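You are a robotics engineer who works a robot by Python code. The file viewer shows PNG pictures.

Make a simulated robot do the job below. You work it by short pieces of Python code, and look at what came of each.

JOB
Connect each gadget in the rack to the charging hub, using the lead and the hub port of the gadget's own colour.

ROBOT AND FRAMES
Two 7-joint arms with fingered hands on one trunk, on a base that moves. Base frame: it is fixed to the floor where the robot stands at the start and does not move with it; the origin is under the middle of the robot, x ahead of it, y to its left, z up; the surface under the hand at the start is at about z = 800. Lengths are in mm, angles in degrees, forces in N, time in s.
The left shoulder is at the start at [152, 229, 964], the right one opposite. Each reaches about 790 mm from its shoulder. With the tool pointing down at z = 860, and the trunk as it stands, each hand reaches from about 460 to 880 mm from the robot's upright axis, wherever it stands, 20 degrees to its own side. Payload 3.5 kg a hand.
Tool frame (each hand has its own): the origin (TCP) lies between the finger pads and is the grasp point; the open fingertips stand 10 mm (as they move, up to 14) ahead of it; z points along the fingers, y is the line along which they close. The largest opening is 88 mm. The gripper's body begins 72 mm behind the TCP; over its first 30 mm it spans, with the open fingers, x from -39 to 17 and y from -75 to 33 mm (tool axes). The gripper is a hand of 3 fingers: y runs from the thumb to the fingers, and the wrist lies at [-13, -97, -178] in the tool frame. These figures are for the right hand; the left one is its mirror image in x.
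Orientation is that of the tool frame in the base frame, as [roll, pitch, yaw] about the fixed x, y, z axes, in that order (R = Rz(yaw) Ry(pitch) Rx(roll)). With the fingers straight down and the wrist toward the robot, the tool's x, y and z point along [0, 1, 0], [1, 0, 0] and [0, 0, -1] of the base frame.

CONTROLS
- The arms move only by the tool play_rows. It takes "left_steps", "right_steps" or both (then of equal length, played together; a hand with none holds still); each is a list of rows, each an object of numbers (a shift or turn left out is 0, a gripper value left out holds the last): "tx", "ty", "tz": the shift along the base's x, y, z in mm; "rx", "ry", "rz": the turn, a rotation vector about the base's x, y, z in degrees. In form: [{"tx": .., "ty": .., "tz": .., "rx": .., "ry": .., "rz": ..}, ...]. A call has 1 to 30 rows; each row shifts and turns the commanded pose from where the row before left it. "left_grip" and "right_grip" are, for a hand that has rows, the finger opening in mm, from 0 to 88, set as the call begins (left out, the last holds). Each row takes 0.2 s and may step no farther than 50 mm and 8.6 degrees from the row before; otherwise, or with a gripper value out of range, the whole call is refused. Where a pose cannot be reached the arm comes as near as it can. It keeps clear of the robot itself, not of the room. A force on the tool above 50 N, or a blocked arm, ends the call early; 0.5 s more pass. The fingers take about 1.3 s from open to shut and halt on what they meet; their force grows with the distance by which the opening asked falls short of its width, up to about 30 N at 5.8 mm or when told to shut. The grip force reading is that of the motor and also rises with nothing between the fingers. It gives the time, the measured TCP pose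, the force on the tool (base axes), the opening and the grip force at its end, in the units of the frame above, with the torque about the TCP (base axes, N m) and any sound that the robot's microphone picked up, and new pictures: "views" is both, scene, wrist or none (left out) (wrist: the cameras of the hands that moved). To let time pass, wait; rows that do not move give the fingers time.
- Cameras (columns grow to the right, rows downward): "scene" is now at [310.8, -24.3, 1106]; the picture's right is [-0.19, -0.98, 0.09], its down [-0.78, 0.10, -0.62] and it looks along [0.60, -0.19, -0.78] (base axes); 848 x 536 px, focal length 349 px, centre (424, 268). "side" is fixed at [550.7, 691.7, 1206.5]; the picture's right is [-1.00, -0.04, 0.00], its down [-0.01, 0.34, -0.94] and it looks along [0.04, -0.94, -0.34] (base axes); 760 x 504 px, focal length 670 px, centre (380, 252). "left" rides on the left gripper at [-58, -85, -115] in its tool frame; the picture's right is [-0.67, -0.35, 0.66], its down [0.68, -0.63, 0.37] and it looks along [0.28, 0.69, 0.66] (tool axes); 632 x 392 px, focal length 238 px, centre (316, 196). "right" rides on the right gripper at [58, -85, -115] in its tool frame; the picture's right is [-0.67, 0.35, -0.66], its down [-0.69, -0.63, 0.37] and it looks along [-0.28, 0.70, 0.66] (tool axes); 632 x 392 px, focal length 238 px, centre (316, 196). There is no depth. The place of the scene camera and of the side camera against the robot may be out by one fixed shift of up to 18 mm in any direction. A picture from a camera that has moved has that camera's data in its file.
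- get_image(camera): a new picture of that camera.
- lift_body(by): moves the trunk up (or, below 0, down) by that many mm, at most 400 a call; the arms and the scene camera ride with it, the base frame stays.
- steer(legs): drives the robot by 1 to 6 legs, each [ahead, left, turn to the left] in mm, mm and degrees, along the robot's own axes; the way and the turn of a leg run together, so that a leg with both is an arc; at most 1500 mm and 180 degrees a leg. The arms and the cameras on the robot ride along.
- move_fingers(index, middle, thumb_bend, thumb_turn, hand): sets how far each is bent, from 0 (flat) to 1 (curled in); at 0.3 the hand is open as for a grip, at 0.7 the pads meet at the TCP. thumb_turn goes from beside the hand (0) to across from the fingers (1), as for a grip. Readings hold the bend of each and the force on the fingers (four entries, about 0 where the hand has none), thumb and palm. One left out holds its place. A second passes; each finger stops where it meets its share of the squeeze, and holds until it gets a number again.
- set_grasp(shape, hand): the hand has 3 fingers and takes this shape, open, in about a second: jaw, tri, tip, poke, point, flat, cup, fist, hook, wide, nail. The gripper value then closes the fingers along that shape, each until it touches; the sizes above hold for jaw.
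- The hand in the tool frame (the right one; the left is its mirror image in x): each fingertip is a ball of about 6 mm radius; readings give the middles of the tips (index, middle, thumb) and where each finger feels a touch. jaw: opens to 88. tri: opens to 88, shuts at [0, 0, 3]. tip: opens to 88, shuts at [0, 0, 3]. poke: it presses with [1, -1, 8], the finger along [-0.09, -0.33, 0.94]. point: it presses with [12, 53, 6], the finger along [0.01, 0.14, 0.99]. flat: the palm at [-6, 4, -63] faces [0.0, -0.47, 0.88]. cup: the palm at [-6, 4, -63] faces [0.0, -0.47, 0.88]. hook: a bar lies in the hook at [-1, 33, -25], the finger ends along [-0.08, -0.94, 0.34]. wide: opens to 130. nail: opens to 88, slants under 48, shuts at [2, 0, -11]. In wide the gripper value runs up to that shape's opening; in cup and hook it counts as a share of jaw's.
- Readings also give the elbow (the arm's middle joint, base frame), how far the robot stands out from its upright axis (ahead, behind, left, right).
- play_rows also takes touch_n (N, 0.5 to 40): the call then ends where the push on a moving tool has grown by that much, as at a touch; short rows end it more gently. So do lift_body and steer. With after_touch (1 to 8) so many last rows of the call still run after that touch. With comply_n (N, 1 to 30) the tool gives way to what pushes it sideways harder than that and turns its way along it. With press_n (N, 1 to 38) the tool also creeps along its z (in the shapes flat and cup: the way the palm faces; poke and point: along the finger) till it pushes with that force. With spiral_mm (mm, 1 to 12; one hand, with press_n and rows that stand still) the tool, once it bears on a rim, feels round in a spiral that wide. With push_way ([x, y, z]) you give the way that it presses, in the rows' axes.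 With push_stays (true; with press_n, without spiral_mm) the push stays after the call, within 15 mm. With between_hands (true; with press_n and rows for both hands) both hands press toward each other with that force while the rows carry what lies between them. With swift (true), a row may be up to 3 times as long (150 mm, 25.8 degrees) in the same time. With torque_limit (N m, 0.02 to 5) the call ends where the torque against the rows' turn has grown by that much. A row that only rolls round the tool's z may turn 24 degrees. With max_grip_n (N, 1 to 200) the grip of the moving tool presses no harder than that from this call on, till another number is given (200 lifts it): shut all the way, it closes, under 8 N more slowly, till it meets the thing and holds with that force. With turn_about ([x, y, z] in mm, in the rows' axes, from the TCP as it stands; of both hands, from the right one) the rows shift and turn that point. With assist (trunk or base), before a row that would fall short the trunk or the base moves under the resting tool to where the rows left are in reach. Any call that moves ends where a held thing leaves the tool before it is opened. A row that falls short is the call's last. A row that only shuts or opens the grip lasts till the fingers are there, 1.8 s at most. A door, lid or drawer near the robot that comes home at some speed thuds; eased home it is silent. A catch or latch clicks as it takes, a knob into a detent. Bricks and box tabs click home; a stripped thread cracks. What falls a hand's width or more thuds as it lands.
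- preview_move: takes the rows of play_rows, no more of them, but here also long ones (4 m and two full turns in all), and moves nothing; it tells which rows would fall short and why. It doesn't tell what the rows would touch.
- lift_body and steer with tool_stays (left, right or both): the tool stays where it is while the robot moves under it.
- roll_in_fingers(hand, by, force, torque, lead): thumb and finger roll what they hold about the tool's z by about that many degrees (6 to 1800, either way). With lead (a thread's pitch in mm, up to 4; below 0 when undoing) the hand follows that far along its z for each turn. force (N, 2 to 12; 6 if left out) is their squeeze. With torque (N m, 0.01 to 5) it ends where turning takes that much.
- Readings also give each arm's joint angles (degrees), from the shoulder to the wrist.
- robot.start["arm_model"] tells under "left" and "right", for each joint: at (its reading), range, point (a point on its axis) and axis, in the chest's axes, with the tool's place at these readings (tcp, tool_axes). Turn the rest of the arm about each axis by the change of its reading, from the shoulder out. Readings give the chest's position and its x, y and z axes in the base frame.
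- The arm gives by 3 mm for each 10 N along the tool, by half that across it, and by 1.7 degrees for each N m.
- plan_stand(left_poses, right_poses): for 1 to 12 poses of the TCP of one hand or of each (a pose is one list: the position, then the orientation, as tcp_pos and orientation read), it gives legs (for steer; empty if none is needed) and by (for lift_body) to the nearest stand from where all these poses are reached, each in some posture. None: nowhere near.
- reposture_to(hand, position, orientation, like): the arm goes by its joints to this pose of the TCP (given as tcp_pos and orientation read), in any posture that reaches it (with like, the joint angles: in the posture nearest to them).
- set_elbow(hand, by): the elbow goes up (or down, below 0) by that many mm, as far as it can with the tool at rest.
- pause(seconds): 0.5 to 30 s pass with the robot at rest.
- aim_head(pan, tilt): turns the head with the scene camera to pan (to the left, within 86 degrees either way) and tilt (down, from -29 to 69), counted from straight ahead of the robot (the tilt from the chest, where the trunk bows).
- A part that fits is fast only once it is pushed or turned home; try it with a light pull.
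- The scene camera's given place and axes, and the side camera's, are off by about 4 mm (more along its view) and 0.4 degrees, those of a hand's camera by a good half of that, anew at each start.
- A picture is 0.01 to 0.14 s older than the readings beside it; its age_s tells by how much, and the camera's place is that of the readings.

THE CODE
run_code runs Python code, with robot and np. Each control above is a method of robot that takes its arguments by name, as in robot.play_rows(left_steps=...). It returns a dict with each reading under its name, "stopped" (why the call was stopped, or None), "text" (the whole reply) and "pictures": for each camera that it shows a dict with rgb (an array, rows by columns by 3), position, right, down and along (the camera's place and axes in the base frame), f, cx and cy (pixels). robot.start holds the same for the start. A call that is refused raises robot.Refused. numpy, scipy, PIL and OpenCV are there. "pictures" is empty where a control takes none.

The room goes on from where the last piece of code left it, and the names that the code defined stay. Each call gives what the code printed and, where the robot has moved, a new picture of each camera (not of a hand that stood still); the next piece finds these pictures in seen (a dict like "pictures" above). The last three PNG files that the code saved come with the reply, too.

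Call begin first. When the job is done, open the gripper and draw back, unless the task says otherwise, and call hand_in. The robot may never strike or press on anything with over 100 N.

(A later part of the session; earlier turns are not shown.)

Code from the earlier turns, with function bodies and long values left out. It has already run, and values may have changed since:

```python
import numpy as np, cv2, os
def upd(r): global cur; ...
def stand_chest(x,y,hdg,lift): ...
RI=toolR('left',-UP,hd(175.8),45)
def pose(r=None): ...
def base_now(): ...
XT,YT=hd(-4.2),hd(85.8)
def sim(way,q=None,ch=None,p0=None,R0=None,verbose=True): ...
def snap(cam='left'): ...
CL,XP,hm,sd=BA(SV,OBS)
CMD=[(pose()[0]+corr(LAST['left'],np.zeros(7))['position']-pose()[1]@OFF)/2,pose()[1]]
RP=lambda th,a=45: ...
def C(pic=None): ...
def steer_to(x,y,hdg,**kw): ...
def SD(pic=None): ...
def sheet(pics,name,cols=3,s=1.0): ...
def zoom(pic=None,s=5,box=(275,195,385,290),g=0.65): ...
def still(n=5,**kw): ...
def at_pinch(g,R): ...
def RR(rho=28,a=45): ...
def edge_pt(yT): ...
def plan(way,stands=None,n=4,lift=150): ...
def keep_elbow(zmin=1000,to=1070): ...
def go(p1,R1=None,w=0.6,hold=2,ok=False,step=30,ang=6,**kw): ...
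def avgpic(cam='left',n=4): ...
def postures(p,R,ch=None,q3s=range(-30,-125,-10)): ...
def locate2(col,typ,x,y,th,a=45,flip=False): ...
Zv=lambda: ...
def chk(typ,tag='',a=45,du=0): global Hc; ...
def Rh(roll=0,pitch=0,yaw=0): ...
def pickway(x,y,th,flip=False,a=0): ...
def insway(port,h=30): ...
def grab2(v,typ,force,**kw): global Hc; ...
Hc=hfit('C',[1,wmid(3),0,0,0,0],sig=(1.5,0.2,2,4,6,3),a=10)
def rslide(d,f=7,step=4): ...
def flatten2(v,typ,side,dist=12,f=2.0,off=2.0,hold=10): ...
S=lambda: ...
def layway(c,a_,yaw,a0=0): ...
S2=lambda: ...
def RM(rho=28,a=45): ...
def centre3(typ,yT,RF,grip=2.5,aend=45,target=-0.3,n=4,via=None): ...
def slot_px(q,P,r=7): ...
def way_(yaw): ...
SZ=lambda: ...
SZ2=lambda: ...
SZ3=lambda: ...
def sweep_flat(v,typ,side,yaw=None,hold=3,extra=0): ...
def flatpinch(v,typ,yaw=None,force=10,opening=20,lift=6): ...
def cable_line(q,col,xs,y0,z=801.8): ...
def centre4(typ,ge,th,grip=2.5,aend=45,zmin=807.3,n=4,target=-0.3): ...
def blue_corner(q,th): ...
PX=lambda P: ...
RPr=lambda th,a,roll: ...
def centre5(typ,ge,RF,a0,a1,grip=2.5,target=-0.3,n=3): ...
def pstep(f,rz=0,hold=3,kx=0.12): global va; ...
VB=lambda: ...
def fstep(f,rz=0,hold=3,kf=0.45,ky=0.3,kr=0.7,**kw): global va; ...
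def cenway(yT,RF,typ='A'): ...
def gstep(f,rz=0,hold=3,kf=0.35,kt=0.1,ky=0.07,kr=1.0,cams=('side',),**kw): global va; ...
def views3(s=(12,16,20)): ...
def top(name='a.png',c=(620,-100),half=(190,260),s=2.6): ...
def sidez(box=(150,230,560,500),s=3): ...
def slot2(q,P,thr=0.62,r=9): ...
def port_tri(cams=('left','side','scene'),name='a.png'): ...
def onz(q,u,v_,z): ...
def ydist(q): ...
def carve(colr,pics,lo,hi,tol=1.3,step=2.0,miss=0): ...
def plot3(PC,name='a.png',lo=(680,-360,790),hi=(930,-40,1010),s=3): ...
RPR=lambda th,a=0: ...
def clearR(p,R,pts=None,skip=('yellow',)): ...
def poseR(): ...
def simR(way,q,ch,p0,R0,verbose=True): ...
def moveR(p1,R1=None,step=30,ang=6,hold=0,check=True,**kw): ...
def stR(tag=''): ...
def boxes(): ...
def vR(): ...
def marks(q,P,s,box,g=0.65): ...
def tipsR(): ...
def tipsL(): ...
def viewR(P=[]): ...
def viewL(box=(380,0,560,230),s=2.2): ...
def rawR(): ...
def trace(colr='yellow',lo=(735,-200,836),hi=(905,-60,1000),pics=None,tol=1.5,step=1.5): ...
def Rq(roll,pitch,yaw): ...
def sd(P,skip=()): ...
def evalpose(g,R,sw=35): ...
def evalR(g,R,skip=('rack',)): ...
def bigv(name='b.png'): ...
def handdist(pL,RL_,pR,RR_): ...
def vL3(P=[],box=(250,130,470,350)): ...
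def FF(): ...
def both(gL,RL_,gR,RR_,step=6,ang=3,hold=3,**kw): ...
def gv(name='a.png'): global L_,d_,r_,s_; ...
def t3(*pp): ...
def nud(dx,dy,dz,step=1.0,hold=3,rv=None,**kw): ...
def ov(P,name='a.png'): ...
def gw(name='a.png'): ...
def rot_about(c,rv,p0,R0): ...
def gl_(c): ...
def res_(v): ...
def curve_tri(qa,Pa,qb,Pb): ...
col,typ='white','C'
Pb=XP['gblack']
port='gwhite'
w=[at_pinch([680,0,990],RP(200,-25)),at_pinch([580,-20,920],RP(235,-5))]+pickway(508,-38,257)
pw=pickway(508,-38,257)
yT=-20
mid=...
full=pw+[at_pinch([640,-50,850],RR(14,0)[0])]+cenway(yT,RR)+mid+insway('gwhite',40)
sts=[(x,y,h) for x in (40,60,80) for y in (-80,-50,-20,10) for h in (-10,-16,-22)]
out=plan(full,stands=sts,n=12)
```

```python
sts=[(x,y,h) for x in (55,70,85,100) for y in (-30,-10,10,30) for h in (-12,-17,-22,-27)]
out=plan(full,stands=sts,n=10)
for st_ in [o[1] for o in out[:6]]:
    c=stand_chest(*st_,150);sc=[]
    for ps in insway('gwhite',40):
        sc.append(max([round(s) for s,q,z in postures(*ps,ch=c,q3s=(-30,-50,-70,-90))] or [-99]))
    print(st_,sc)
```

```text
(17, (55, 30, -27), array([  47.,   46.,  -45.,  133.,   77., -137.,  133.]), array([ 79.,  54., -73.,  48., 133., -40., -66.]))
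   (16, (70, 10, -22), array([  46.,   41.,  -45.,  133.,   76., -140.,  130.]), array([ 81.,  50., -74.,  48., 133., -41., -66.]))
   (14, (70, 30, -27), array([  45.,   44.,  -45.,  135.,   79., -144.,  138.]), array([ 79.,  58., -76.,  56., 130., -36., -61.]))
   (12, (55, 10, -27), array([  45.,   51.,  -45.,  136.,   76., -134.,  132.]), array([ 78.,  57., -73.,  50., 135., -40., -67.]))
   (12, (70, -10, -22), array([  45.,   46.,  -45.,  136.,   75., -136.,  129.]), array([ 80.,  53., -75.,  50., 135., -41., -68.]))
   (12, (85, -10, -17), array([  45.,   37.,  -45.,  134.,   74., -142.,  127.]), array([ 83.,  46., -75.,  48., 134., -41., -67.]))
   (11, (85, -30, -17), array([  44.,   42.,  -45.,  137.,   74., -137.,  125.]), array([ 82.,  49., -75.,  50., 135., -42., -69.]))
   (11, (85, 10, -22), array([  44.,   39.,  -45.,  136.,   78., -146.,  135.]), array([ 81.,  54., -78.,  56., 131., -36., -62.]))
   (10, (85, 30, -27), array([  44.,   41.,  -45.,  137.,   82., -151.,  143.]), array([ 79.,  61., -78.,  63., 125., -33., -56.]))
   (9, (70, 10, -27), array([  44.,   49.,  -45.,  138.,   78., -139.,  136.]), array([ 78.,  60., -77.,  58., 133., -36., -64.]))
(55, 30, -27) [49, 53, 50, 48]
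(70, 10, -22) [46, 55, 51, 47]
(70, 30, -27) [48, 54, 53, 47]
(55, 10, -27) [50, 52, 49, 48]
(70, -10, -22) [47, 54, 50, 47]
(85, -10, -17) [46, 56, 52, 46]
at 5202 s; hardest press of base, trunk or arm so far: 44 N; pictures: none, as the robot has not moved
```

```python
go(*at_pinch([760,20,1000],Rh()),step=15)
steer_to(70,8,-21)
print(base_now(),pose()[0],cur['left_joint angles'],cur['left_elbow'])
w=[at_pinch([640,60,950],RP(200,-25)),at_pinch([560,0,900],RP(235,-5))]+pickway(508,-38,257)
sim(w)
```

```text
steer None [66.8, 8.3, -20.5] [526.0, 264.0, 591.0, 369.0]
(66.8, 8.3, np.float64(-20.787402521259807)) [ 688.4  212.  1001.9] [28.9, 114.9, -32.8, 115.6, 123.3, -15.0, -68.6] [342.4, 453.3, 1234.1]
   [638.81  59.57 952.72] q [ 51.  74. -34. 122.  80. -76.  24.] err 0.1 elb [ 454.  397. 1075.] (154.6, 'table', 'h12')
   [559.85  -0.21 902.99] q [  56.   59.  -46.  130.   75. -104.   90.] err 0.1 elb [ 482.  336. 1031.] (105.9, 'table', 'h12')
   [510.92 -25.33 860.5 ] q [  57.   48.  -57.  132.   75. -129.  134.] err 0.1 elb [486. 284. 992.] (63.5, 'table', 'h12')
   [510.92 -25.33 810.5 ] q [  51.   46.  -61.  128.   62. -120.  128.] err 0.1 elb [469. 291. 965.] (13.5, 'table', 'h12')
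at 5205 s; hardest press of base, trunk or arm so far: 44 N; pictures: scene, right, left, side
```

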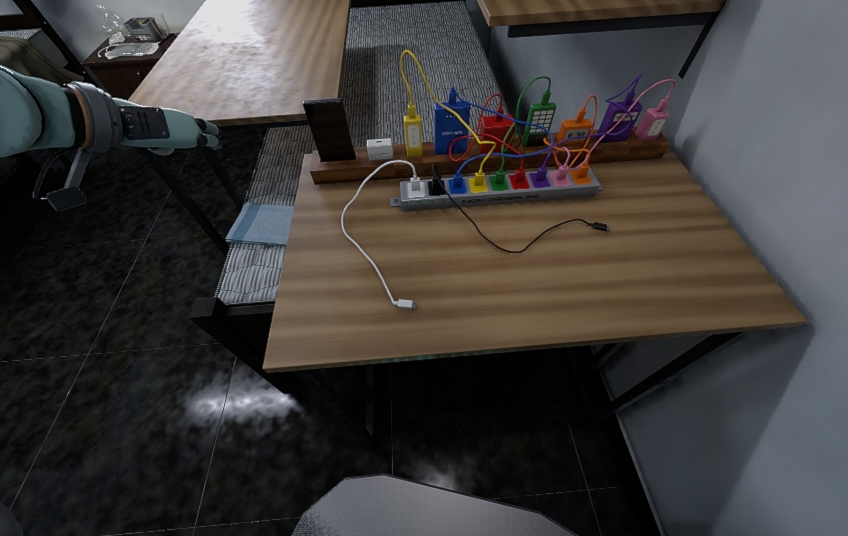

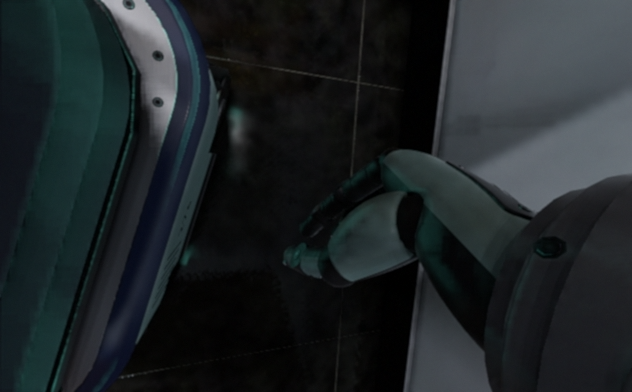

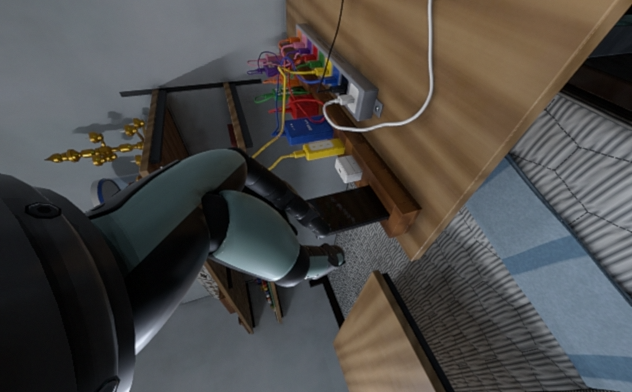

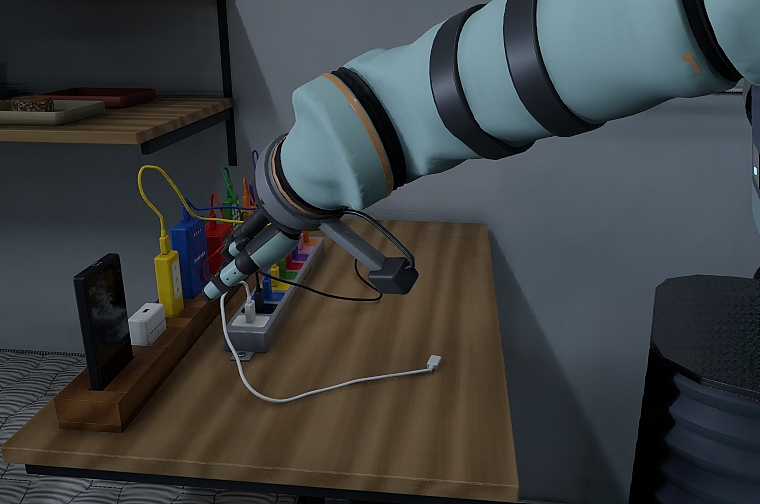

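```python
for p_,R_ in w[:2]: go(p_,R_,step=20,ang=7)
v,ims=locate2(col,typ,508,-38,257,a=0);print(v,cur['left_joint angles'],cur['left_elbow'])
sheet(ims,'a.png',3)
```

```text
detect 0.93 [505.4 -42. ] 257
fit6 [504.57 -41.34 803.86 254.69   3.6    2.25] sd [0.21 0.08 0.4  0.31 0.52 0.63] shifts [-0.91 -0.31  0.53 -0.56  0.58 -0.25]
[504.57 -41.34 803.86 254.69   3.6    2.25] [52.1, 57.2, -53.7, 137.3, 71.9, -120.6, 127.3] [474.8, 328.7, 1005.4]
at 5212 s; hardest press of base, trunk or arm so far: 44 N; pictures: scene, left, side, a.png
```

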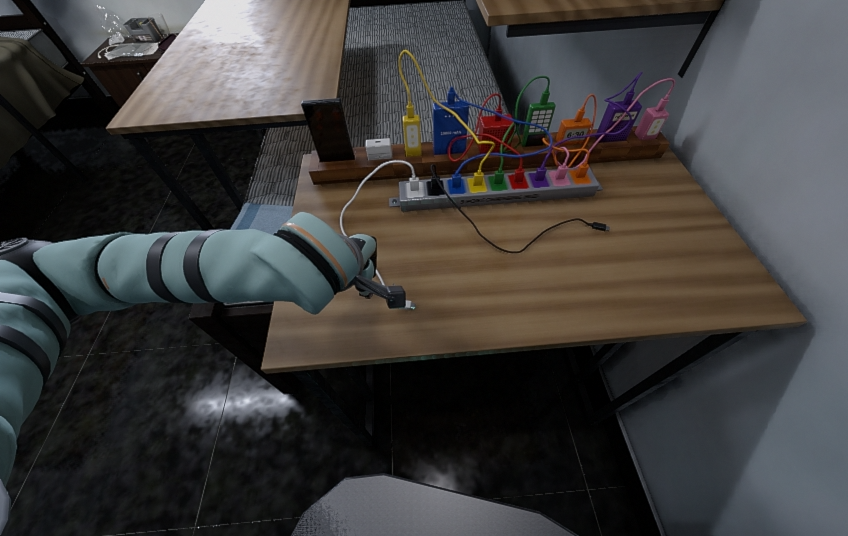

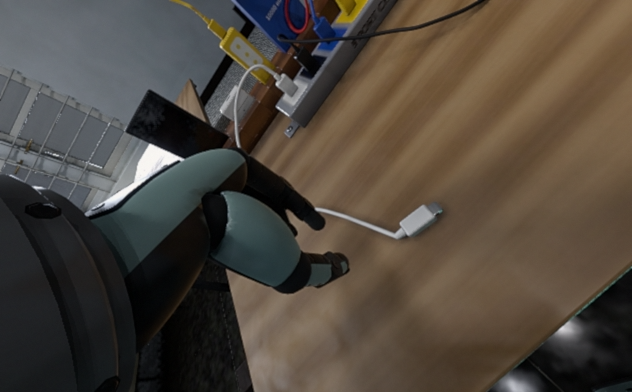

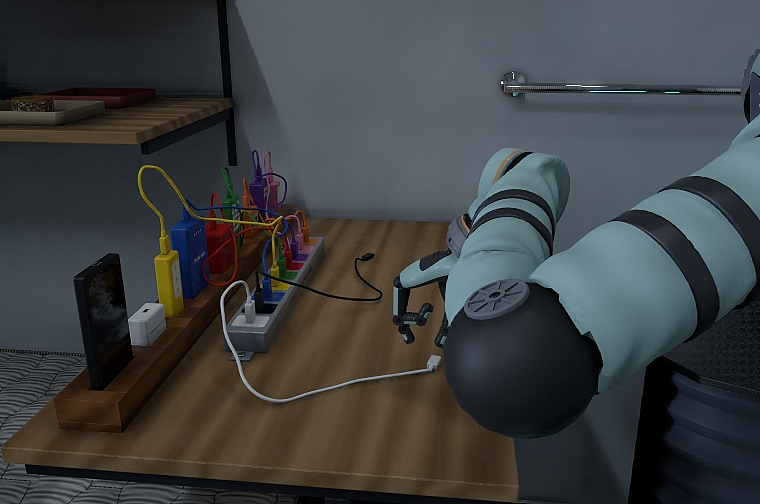

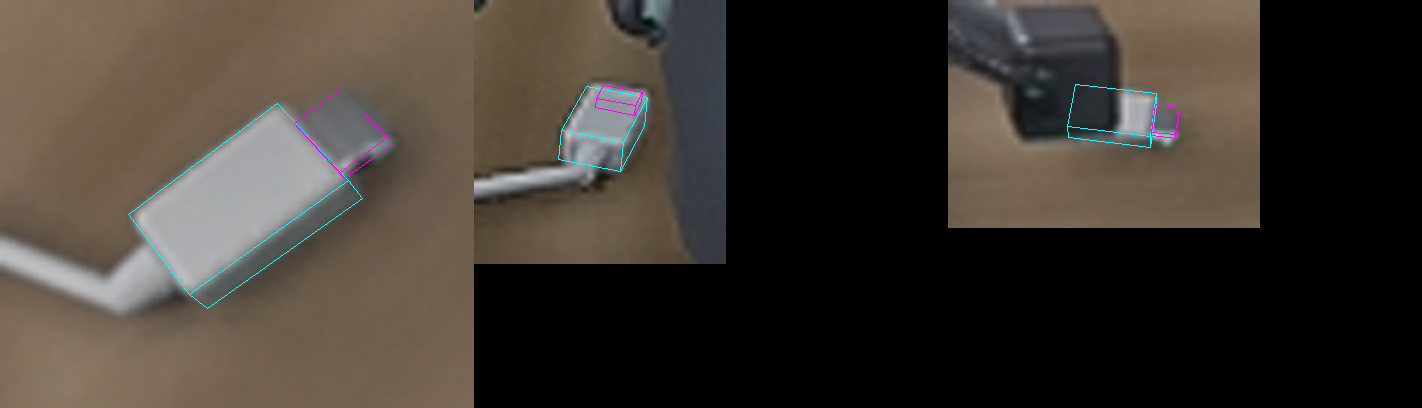

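```python
keep_elbow(1030,1045)
im=grab2(v,'C',7,opening=19)
for xyz,th in [((545,-110,820),250),((600,-130,825),252)]:
    go(*at_pinch(xyz,RP(th,0)),step=8,ang=4);chk('C','carry',0);im.append(Zv())
sheet(im,'a.png',5)
```

```text
elbow 1005.4 -> 1043.1 
down: pinch z 808.5 [0.46, 0.01, 1.13] [1.1, 0.0, 0.0, 0.0, 0.0, 0.1]
shut t 5222.7 ff 7.7 8.1 gf 6.9 w 5.0 tips [-1.0, 9.0, 3.7] [-0.7, -12.2, 2.1] bend [0.66, 1.0, 0.67, 1.0]
lifted t 5223.6 ff 7.2 7.1 gf 6.3 w 5.1 tips [-1.0, 9.0, 3.7] [-0.4, -10.4, 3.4] bend [0.66, 1.0, 0.67, 1.0]
hand [ 1.9 -0.1 -3.8 -1.9 -1.4 -2.5] [[-1.0, 9.0, 3.7], [7.3, -3.4, -49.1], [-0.4, -10.4, 3.4]]
wait t 5225.1 ff 7.2 gf 7.3 w 5.1 hand [ 2.2 -0.2 -3.6 -1.4  1.1 -1.5] tips [-1.0, 9.0, 3.7] [-0.4, -10.4, 3.4]
wait t 5226.0 ff 7.2 gf 7.4 w 5.1 hand [ 2.5 -0.3 -3.5 -1.6  2.9 -0.2] tips [-1.0, 9.0, 3.7] [-0.4, -10.4, 3.4]
elbow 999.2 -> 1071.7 
carry t 5230.2 ff 7.2 gf 7.5 w 5.1 hand [ 2.7 -0.3 -3.5 -3.3  1.6  0.7] tips [-1.0, 9.0, 3.7] [-0.4, -10.4, 3.4]
carry t 5232.3 ff 7.1 gf 7.1 w 5.1 hand [ 2.9 -0.3 -3.6 -4.6  1.7  1.4] tips [-1.0, 9.0, 3.7] [-0.4, -10.4, 3.4]
at 5232 s; hardest press of base, trunk or arm so far: 44 N; pictures: scene, left, side, a.png
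```

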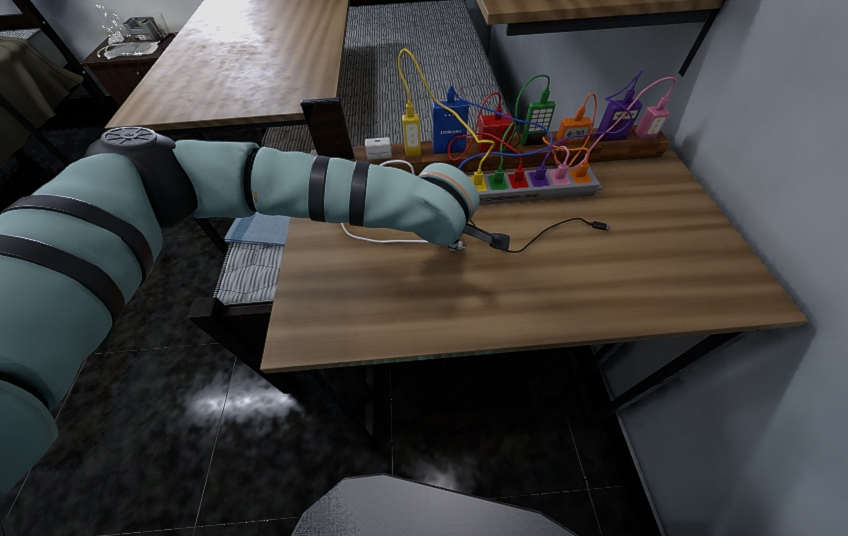

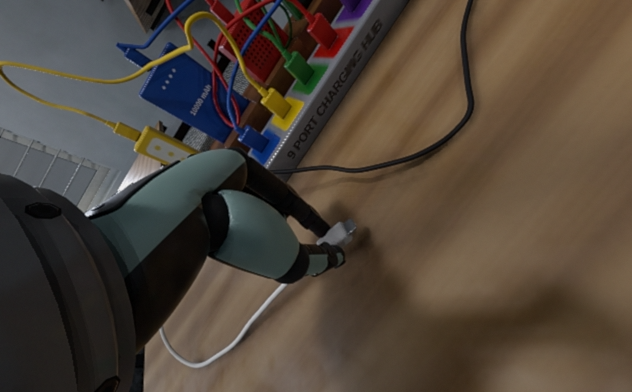

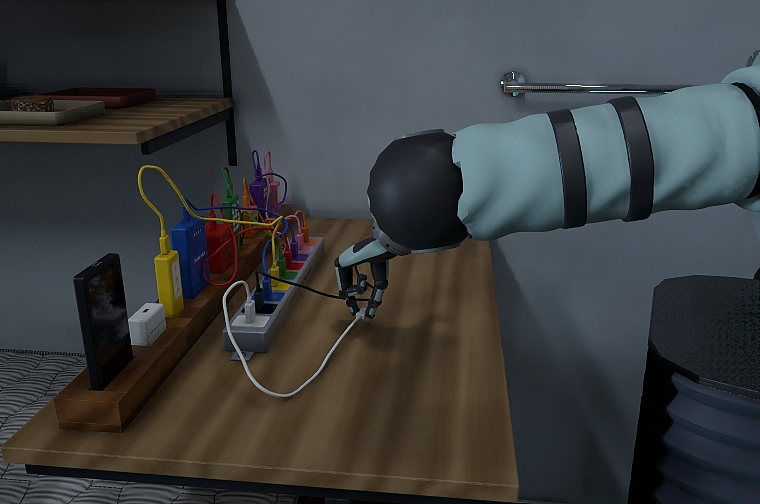

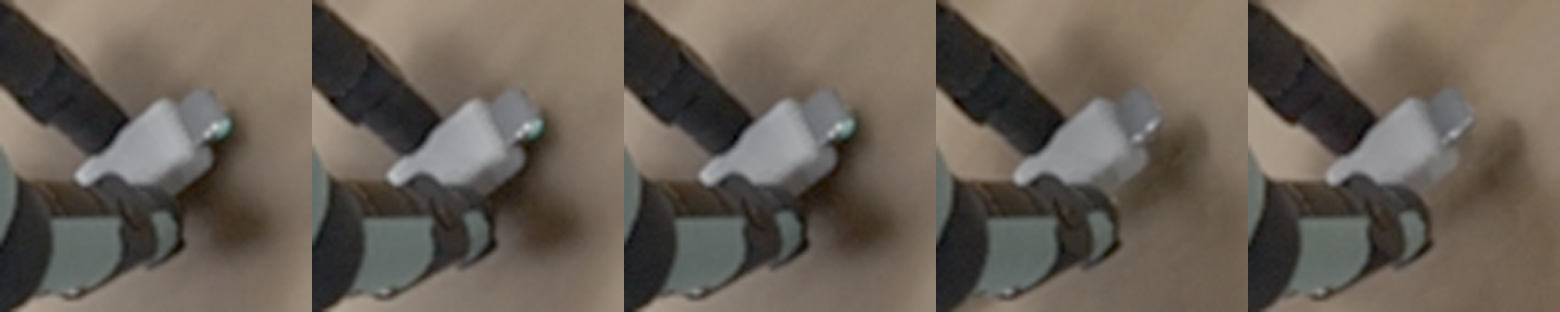

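```python
yT=-12
go(*at_pinch([660,-70,850],RR(14,0)[0]),step=8,ang=4);chk('C','via',0)
cw=cenway(yT,RR);cw[2]=at_pinch(edge_pt(yT)+RR()[1]*4,RR(28,45)[0])
for ps in [tuple(CMD),cw[1],cw[2]]:
    print('---')
    for s,q,z in postures(*ps,q3s=range(-40,-110,-10)): print(round(s),np.round(q).astype(int),round(z))
sim(cw);print(cur['left_joint angles'],cur['left_elbow'])
sheet([Zv()],'a.png',1)
```

```text
via t 5235.6 ff 7.1 gf 7.2 w 5.1 hand [ 2.7 -0.3 -3.6 -6.5 -4.3 -2.5] tips [-1.0, 9.0, 3.7] [-0.4, -10.4, 3.4]
---
-17 [  50   30  -40  103   38 -112  103] 927
2 [  56   37  -50  104   45 -110  112] 963
20 [  64   42  -60  104   50 -108  120] 1000
38 [  71   45  -70  104   54 -104  126] 1036
41 [  79   47  -80  104   56 -100  131] 1071
36 [ 86  48 -90 104  58 -95 136] 1104
32 [  94   47 -100  104   60  -90  140] 1136
---
-26 [ 45  29 -40  97  12 -92  97] 908
-10 [ 51  35 -50  97  19 -95 107] 940
6 [ 58  40 -60  97  25 -96 116] 973
23 [ 65  43 -70  97  30 -96 125] 1005
38 [ 72  45 -80  97  34 -96 132] 1037
33 [ 80  46 -90  97  38 -95 139] 1067
27 [  87   45 -100   97   41  -93  145] 1097
---
-17 [ 36  45 -40  95  -7 -28 115] 926
-3 [ 42  51 -50  95 -15 -31 133] 955
11 [ 48  54 -60  95 -20 -34 147] 981
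13 [ 55  57 -70  96 -23 -38 159] 1006
3 [ 62  59 -80  96 -24 -42 169] 1030
-6 [ 68  59 -90  96 -25 -46 178] 1052
-2 [  75   59 -100   96  -24  -51 -174] 1074
   [702.61 -63.63 847.08] q [ 78.  46. -86.  99.  38. -97. 137.] err 0.0 elb [ 521.  229. 1061.] (26.8, 'hub', 'h12')
   [707.29 -63.97 838.25] q [ 77.  46. -87.  98.  37. -95. 137.] err 0.2 elb [ 521.  227. 1058.] (18.0, 'hub', 'h12')
   [708.79 -61.96 835.7 ] q [ 61.  59. -80.  96. -24. -42. 169.] err 0.2 elb [ 489.  319. 1030.] (10.8, 'hub', 'h10')
[80.6, 48.0, -82.5, 105.1, 56.6, -98.9, 132.6] [525.9, 229.8, 1081.1]
at 5236 s; hardest press of base, trunk or arm so far: 44 N; pictures: scene, left, side, a.png
```

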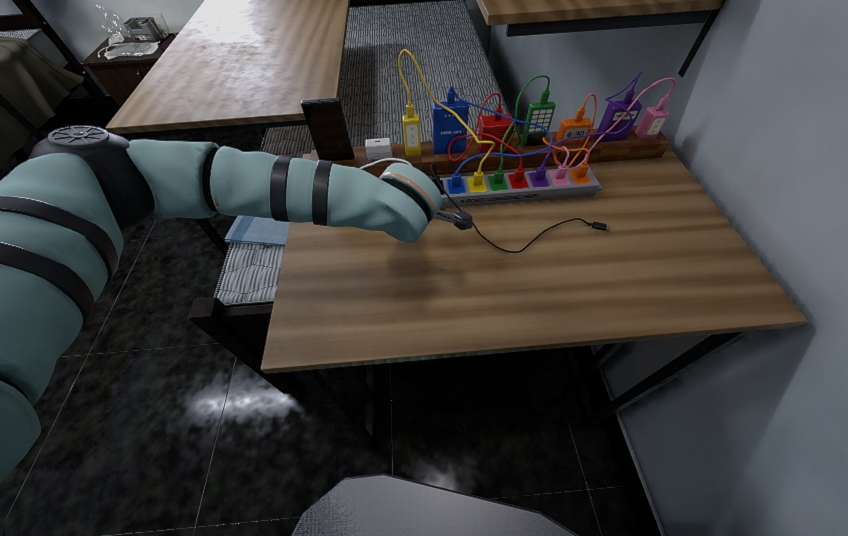

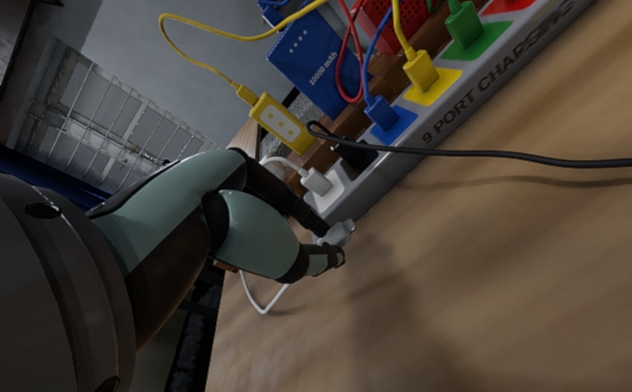

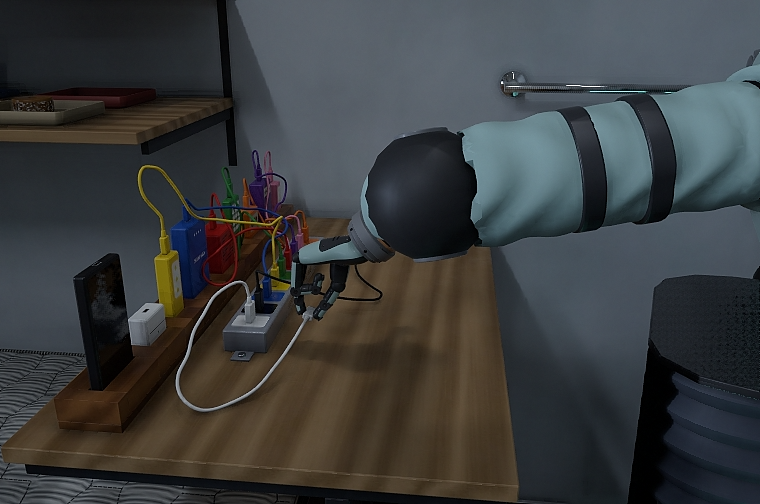

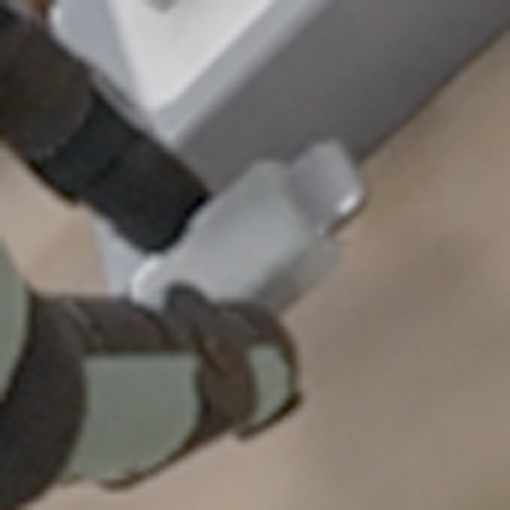

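```python
r=upd(robot.set_elbow(hand='left',by=float(1028-cur['left_elbow'][2])));print(cur['left_joint angles'],cur['left_elbow'])
Hc['v']=np.array([2.5,-0.3,-3.6,-4,-2,0.])
ims=centre3('C',yT,RR,aend=43,target=-0.6)
print(cur['left_joint angles'])
sheet(ims,'a.png',3)
```

```text
[70.4, 45.6, -69.0, 104.9, 53.4, -104.7, 125.5] [513.2, 236.7, 1035.3]
over t 5238.6 ff 7.7 gf 6.5 w 6.3 hand [ 2.7 -0.2 -3.3 -8.5 -3.9  0.6] tips [-1.0, 9.0, 3.7] [-1.0, -11.5, 2.1]
contact at 1.1 True
loose t 5242.5 ff 3.6 gf 2.7 w 5.3 hand [ 3.3 -0.4 -3.2 -8.5  3.7  1.4] tips [-0.4, 10.2, 3.7] [0.4, -11.9, 2.8]
a 10 F 2.8 t 5243.8 ff 3.7 gf 2.5 w 5.6 hand [ 4.2 -0.4 -3.  -5.4 -3.9 -1.5] tips [-0.4, 10.2, 3.7] [-0.9, -11.7, 2.6]
a 21 F 2.2 t 5245.5 ff 3.7 gf 2.5 w 7.4 hand [ 3.6 -0.5 -2.  -5.3 -6.7 -5.1] tips [-0.4, 10.2, 3.7] [0.4, -12.0, 2.5]
a 32 F 3.1 t 5246.8 ff 3.9 gf 2.7 w 7.5 hand [ 3.9 -0.7 -1.1 -4.8  2.9 -0.3] tips [-0.4, 10.2, 3.7] [0.4, -12.0, 2.5]
a 43 F 2.6 t 5248.0 ff 4.1 gf 2.3 w 7.5 hand [ 3.9 -0.7 -0.5 -3.9  0.8 -3.2] tips [-0.4, 10.2, 3.7] [0.4, -12.0, 2.5]
[52.8, 56.6, -66.6, 96.9, -17.9, -39.6, 151.6]
at 5248 s; hardest press of base, trunk or arm so far: 44 N; pictures: scene, left, side, a.png
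```

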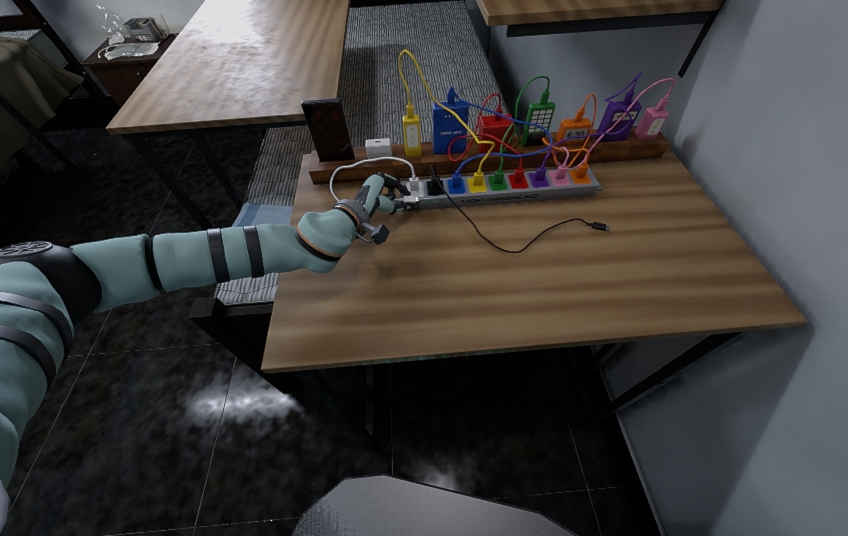

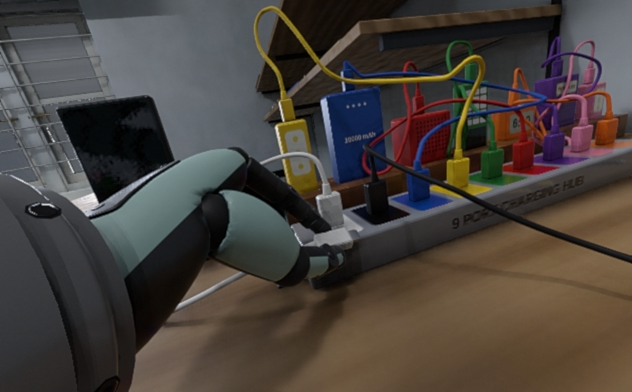

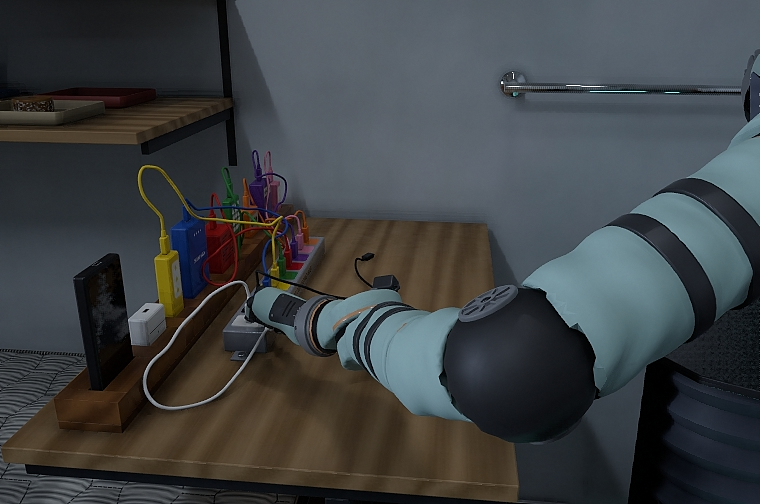

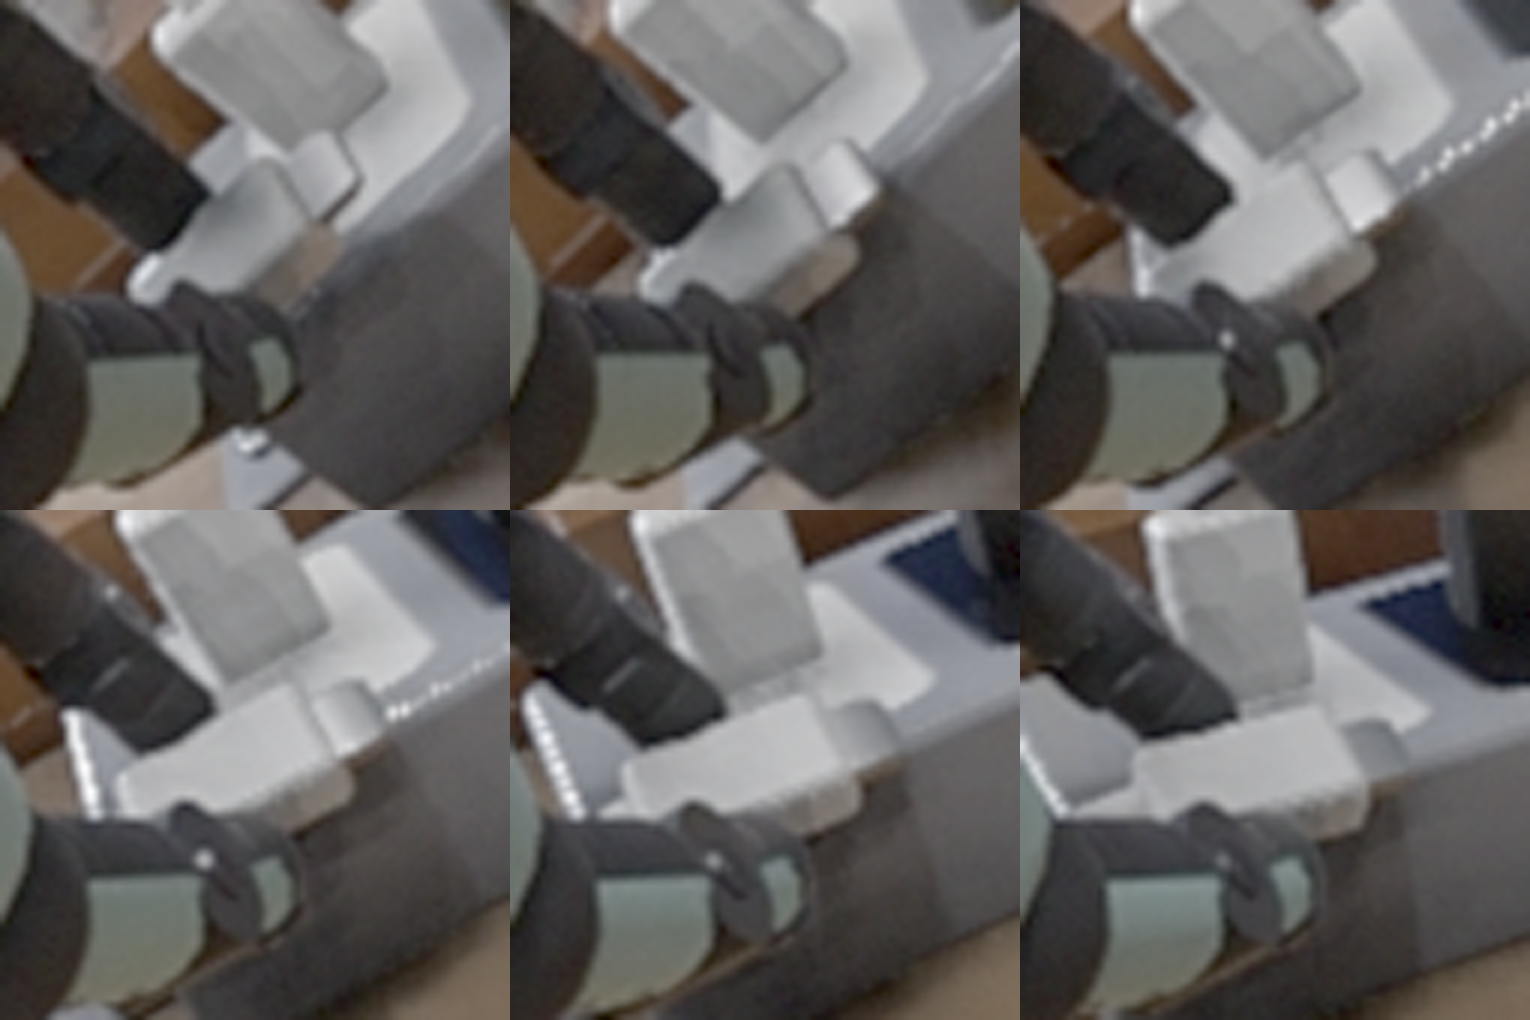

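```python
still(6,left_grip=0,max_grip_n=9.5);v=chk('C','tight')
go(CMD[0]+RR()[1]*14,step=4);v=chk('C','lift')
P=XP[port]
way=[at_pinch([680,-55,870],RR(16,15)[0]),at_pinch([680,-50,890],RP(225,-12)),at_pinch([700,-40,920],RP(192,-33)),at_pinch([770,-25,935],RI),at_pinch(P+XT*-3+[0,2,44],RI)]
q,e,wst=sim(way);assert e<2 and wst[0]>10
ims=[]
for p_,R_ in way[:3]:
    go(p_,R_,step=10,ang=5);v=chk('C','way');ims.append(Zv())
sheet(ims,'b.png',4)
```

```text
tight t 5249.3 ff 10.0 gf 9.9 w 5.8 hand [ 3.9 -0.8  0.2 -4.4 -1.4 -2.9] tips [-1.3, 9.3, 4.1] [-0.4, -11.2, 2.8]
lift t 5250.6 ff 9.4 gf 10.1 w 5.5 hand [ 3.2 -0.8 -0.5 -4.7 -2.3  1.8] tips [-1.3, 9.3, 4.1] [-0.4, -11.2, 2.8]
   [679.26 -54.17 872.79] q [ 72.  58. -74. 109.  42. -79. 128.] err 0.1 elb [ 508.  292. 1071.] (30.9, 'hub', 'h12')
   [679.56 -50.44 892.93] q [ 90.  59. -85. 100.  72. -64.  65.] err 0.1 elb [ 520.  268. 1143.] (30.9, 'hub', 'h12')
   [698.4  -40.34 922.52] q [ 91.  66. -87. 104.  62. -47.  26.] err 0.1 elb [ 509.  300. 1157.] (30.9, 'hub', 'h12')
   [767.88 -24.84 937.12] q [ 94.  67. -95.  91.  71. -19. -16.] err 0.2 elb [ 507.  304. 1169.] (30.9, 'hub', 'h12')
   [842.79 -22.21 915.01] q [ 87.  56. -87.  65. 117. -22. -68.] err 0.2 elb [ 521.  262. 1125.] (18.7, 'black', 'h11')
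way t 5252.7 ff 10.3 gf 10.3 w 7.0 hand [  4.2  -0.9   0.3  -4.2 -11.    0.6] tips [-0.3, 8.4, 3.1] [-0.8, -11.3, 2.8]
way t 5255.5 ff 9.8 gf 9.9 w 6.3 hand [  5.4  -1.   -0.8  -0.  -16.5   4.2] tips [-1.9, 7.9, 3.2] [-1.3, -12.1, 2.9]
way t 5257.6 ff 9.8 gf 9.1 w 6.3 hand [  5.4  -0.8  -0.5   1.7 -21.2  -0. ] tips [-1.9, 7.9, 3.2] [-0.5, -12.4, 2.7]
at 5258 s; hardest press of base, trunk or arm so far: 44 N; pictures: scene, left, side, b.png
```

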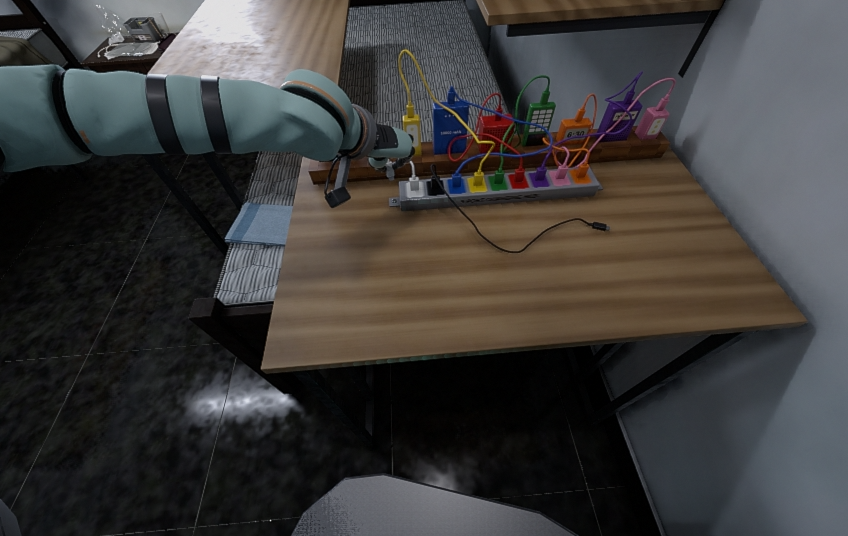

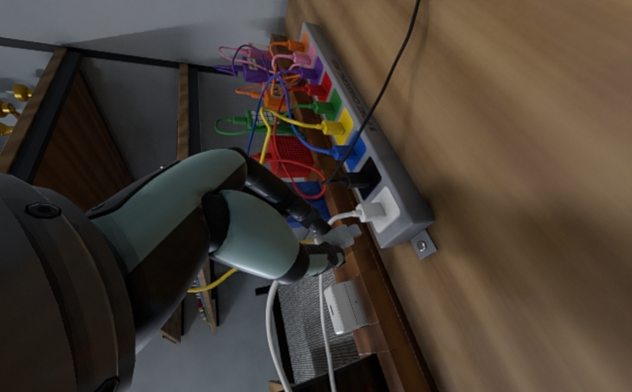

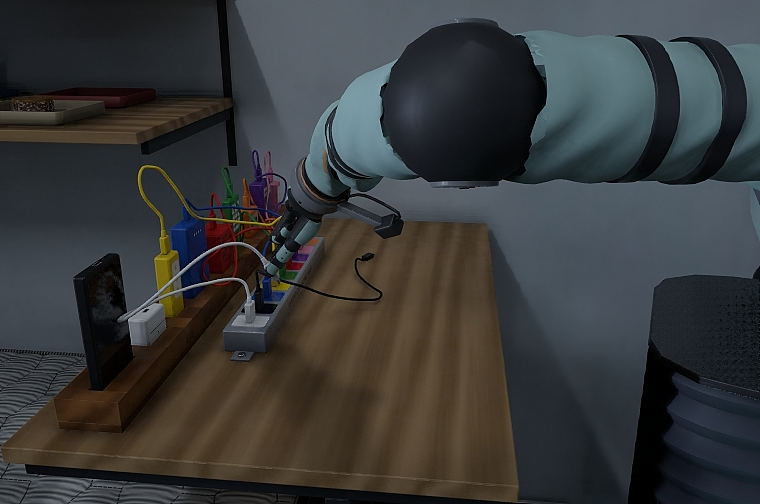

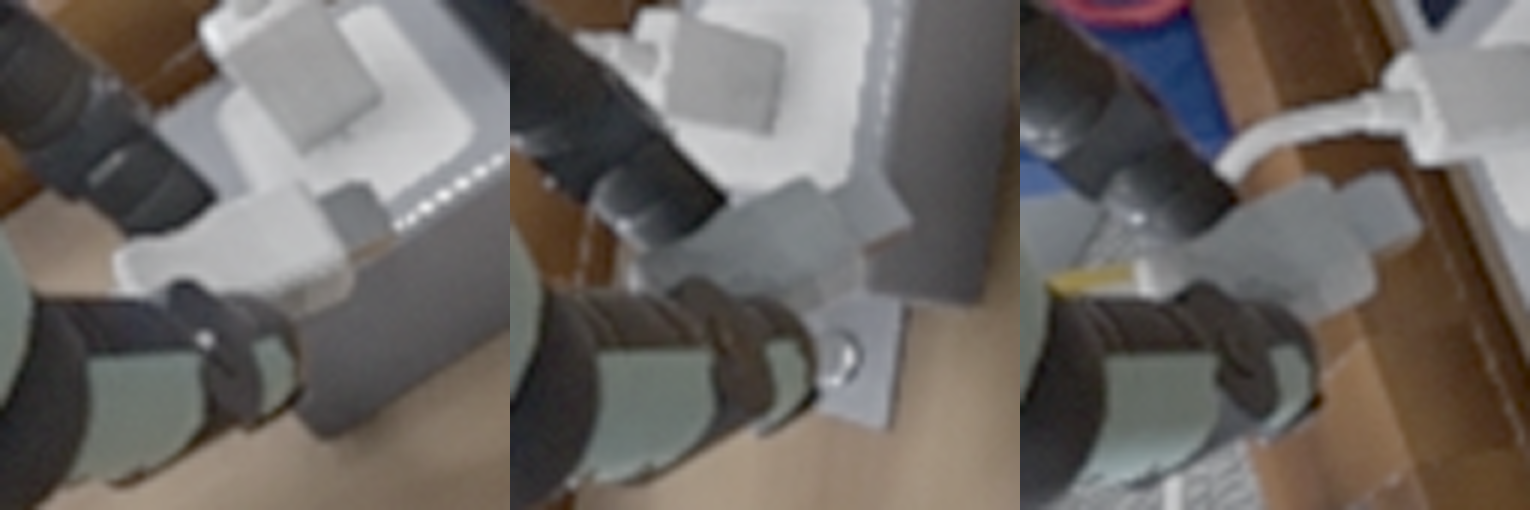

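```python
def lk2(box=(60,170,330,400)):
    return [zoom(SD(avgpic('side',2)),2,box),zoom(C(snap()),1.2,(150,0,632,392))]
ims=[]
for xyz,R_ in [((735,-35,945),RP(185,-40)),((770,-28,948),RP(178,-42))]:
    go(*at_pinch(xyz,R_),step=6,ang=3);v=chk('C','way');ims+=lk2()+[Zv()]
sheet(ims,'a.png',3,1)
```

```text
way t 5260.4 ff 8.9 gf 9.4 w 6.0 hand [  5.1  -0.8   0.1   1.3 -23.2  -2. ] tips [-1.4, 8.5, 4.1] [-1.5, -10.5, 3.1]
way t 5262.4 ff 10.0 gf 9.2 w 6.5 hand [  3.9  -0.8   0.9   1.3 -18.4   1.4] tips [-0.9, 9.1, 3.0] [-1.5, -10.5, 3.1]
at 5262 s; hardest press of base, trunk or arm so far: 44 N; pictures: scene, left, side, a.png
```

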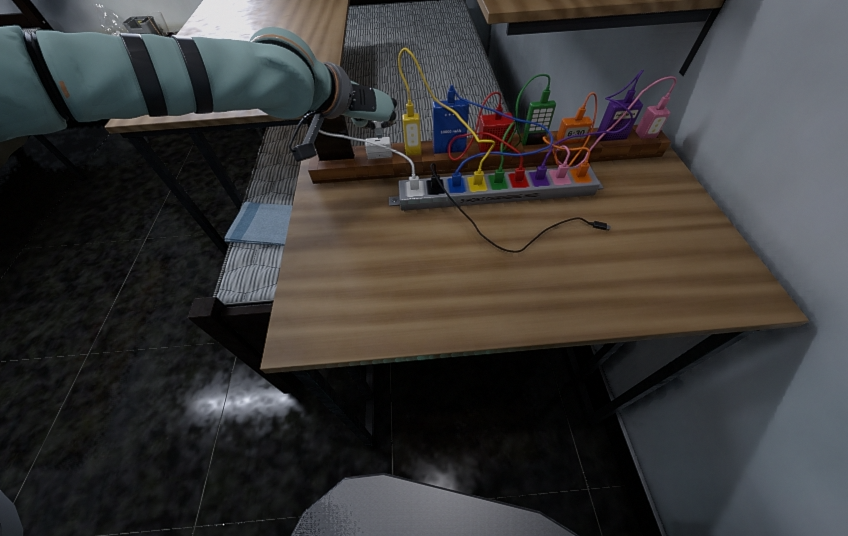

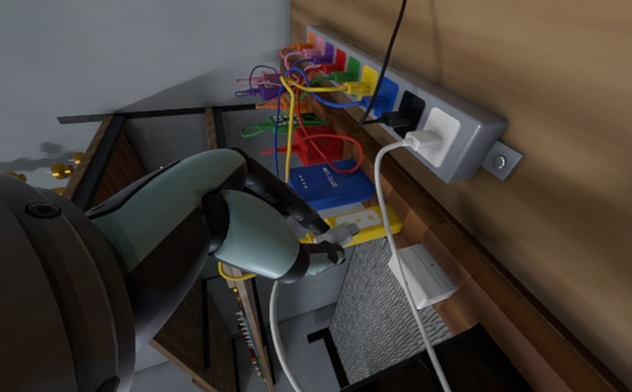

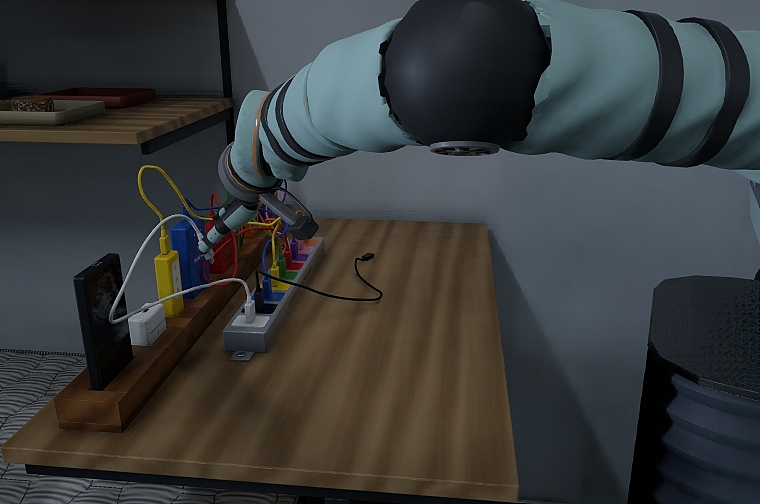

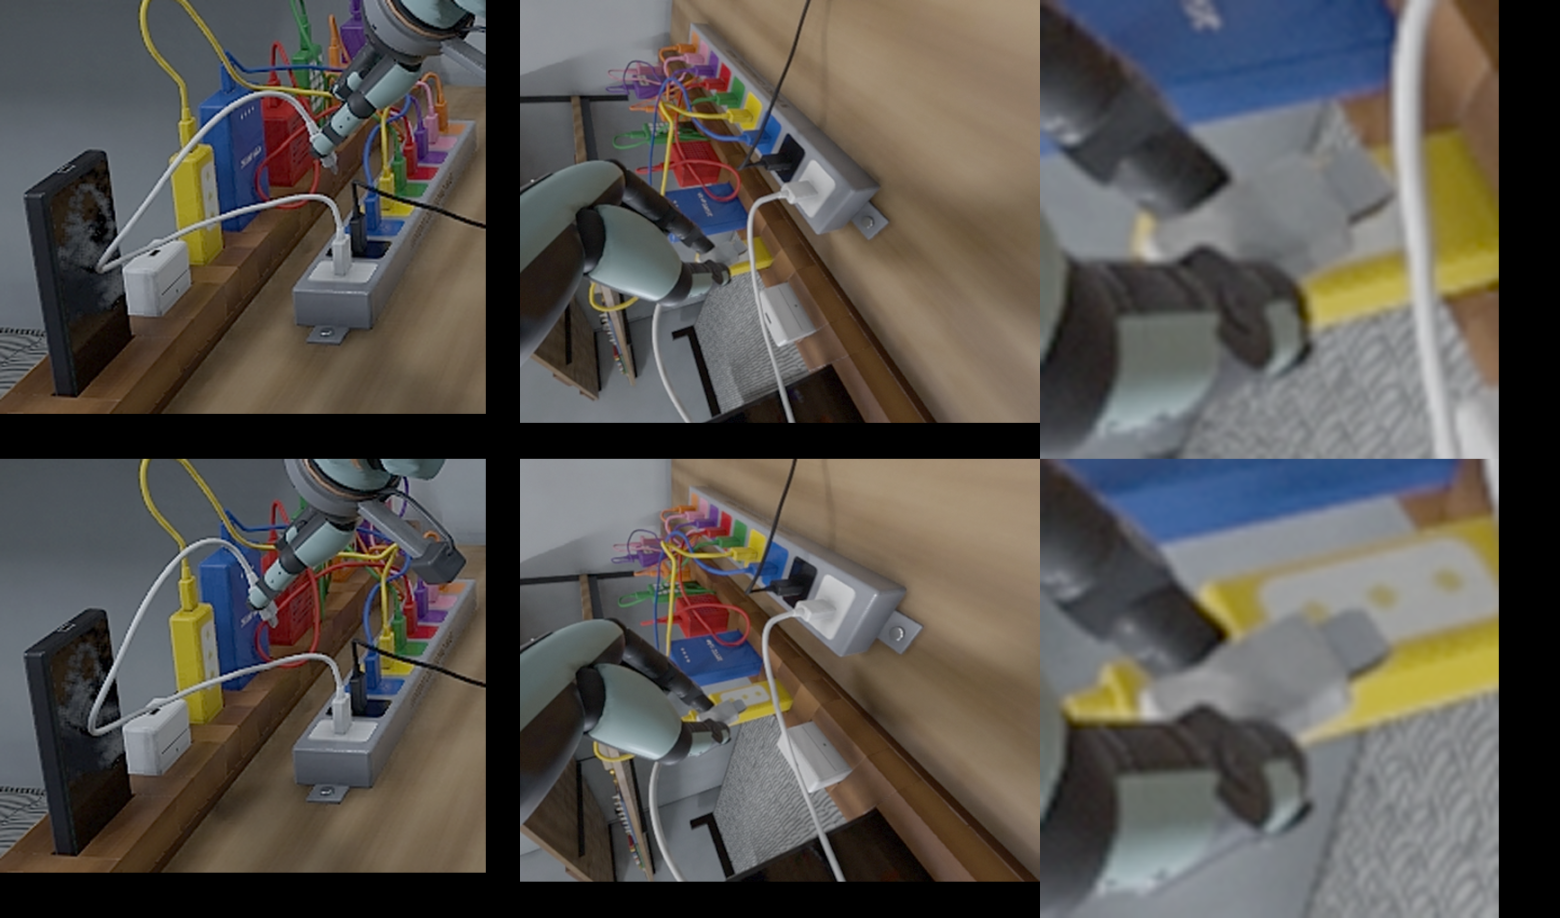

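```python
ims=[]
for xyz,R_ in [((800,-26,940),RI),((828,-24,928),RI)]:
    go(*at_pinch(xyz,R_),step=5,ang=3);v=chk('C','way');ims+=lk2()+[Zv()]
sheet(ims,'a.png',3,1)
```

```text
way t 5264.5 ff 9.7 gf 10.1 w 6.0 hand [  2.8  -0.9  -0.3   2.3 -16.1  -1.1] tips [-0.2, 10.1, 3.3] [2.3, -9.9, 2.8]
way t 5266.5 ff 9.4 gf 9.3 w 5.8 hand [  3.3  -0.8  -0.4   1.5 -11.1   2.5] tips [0.7, 9.4, 3.8] [2.2, -10.5, 4.0]
at 5267 s; hardest press of base, trunk or arm so far: 44 N; pictures: scene, left, side, a.png
```

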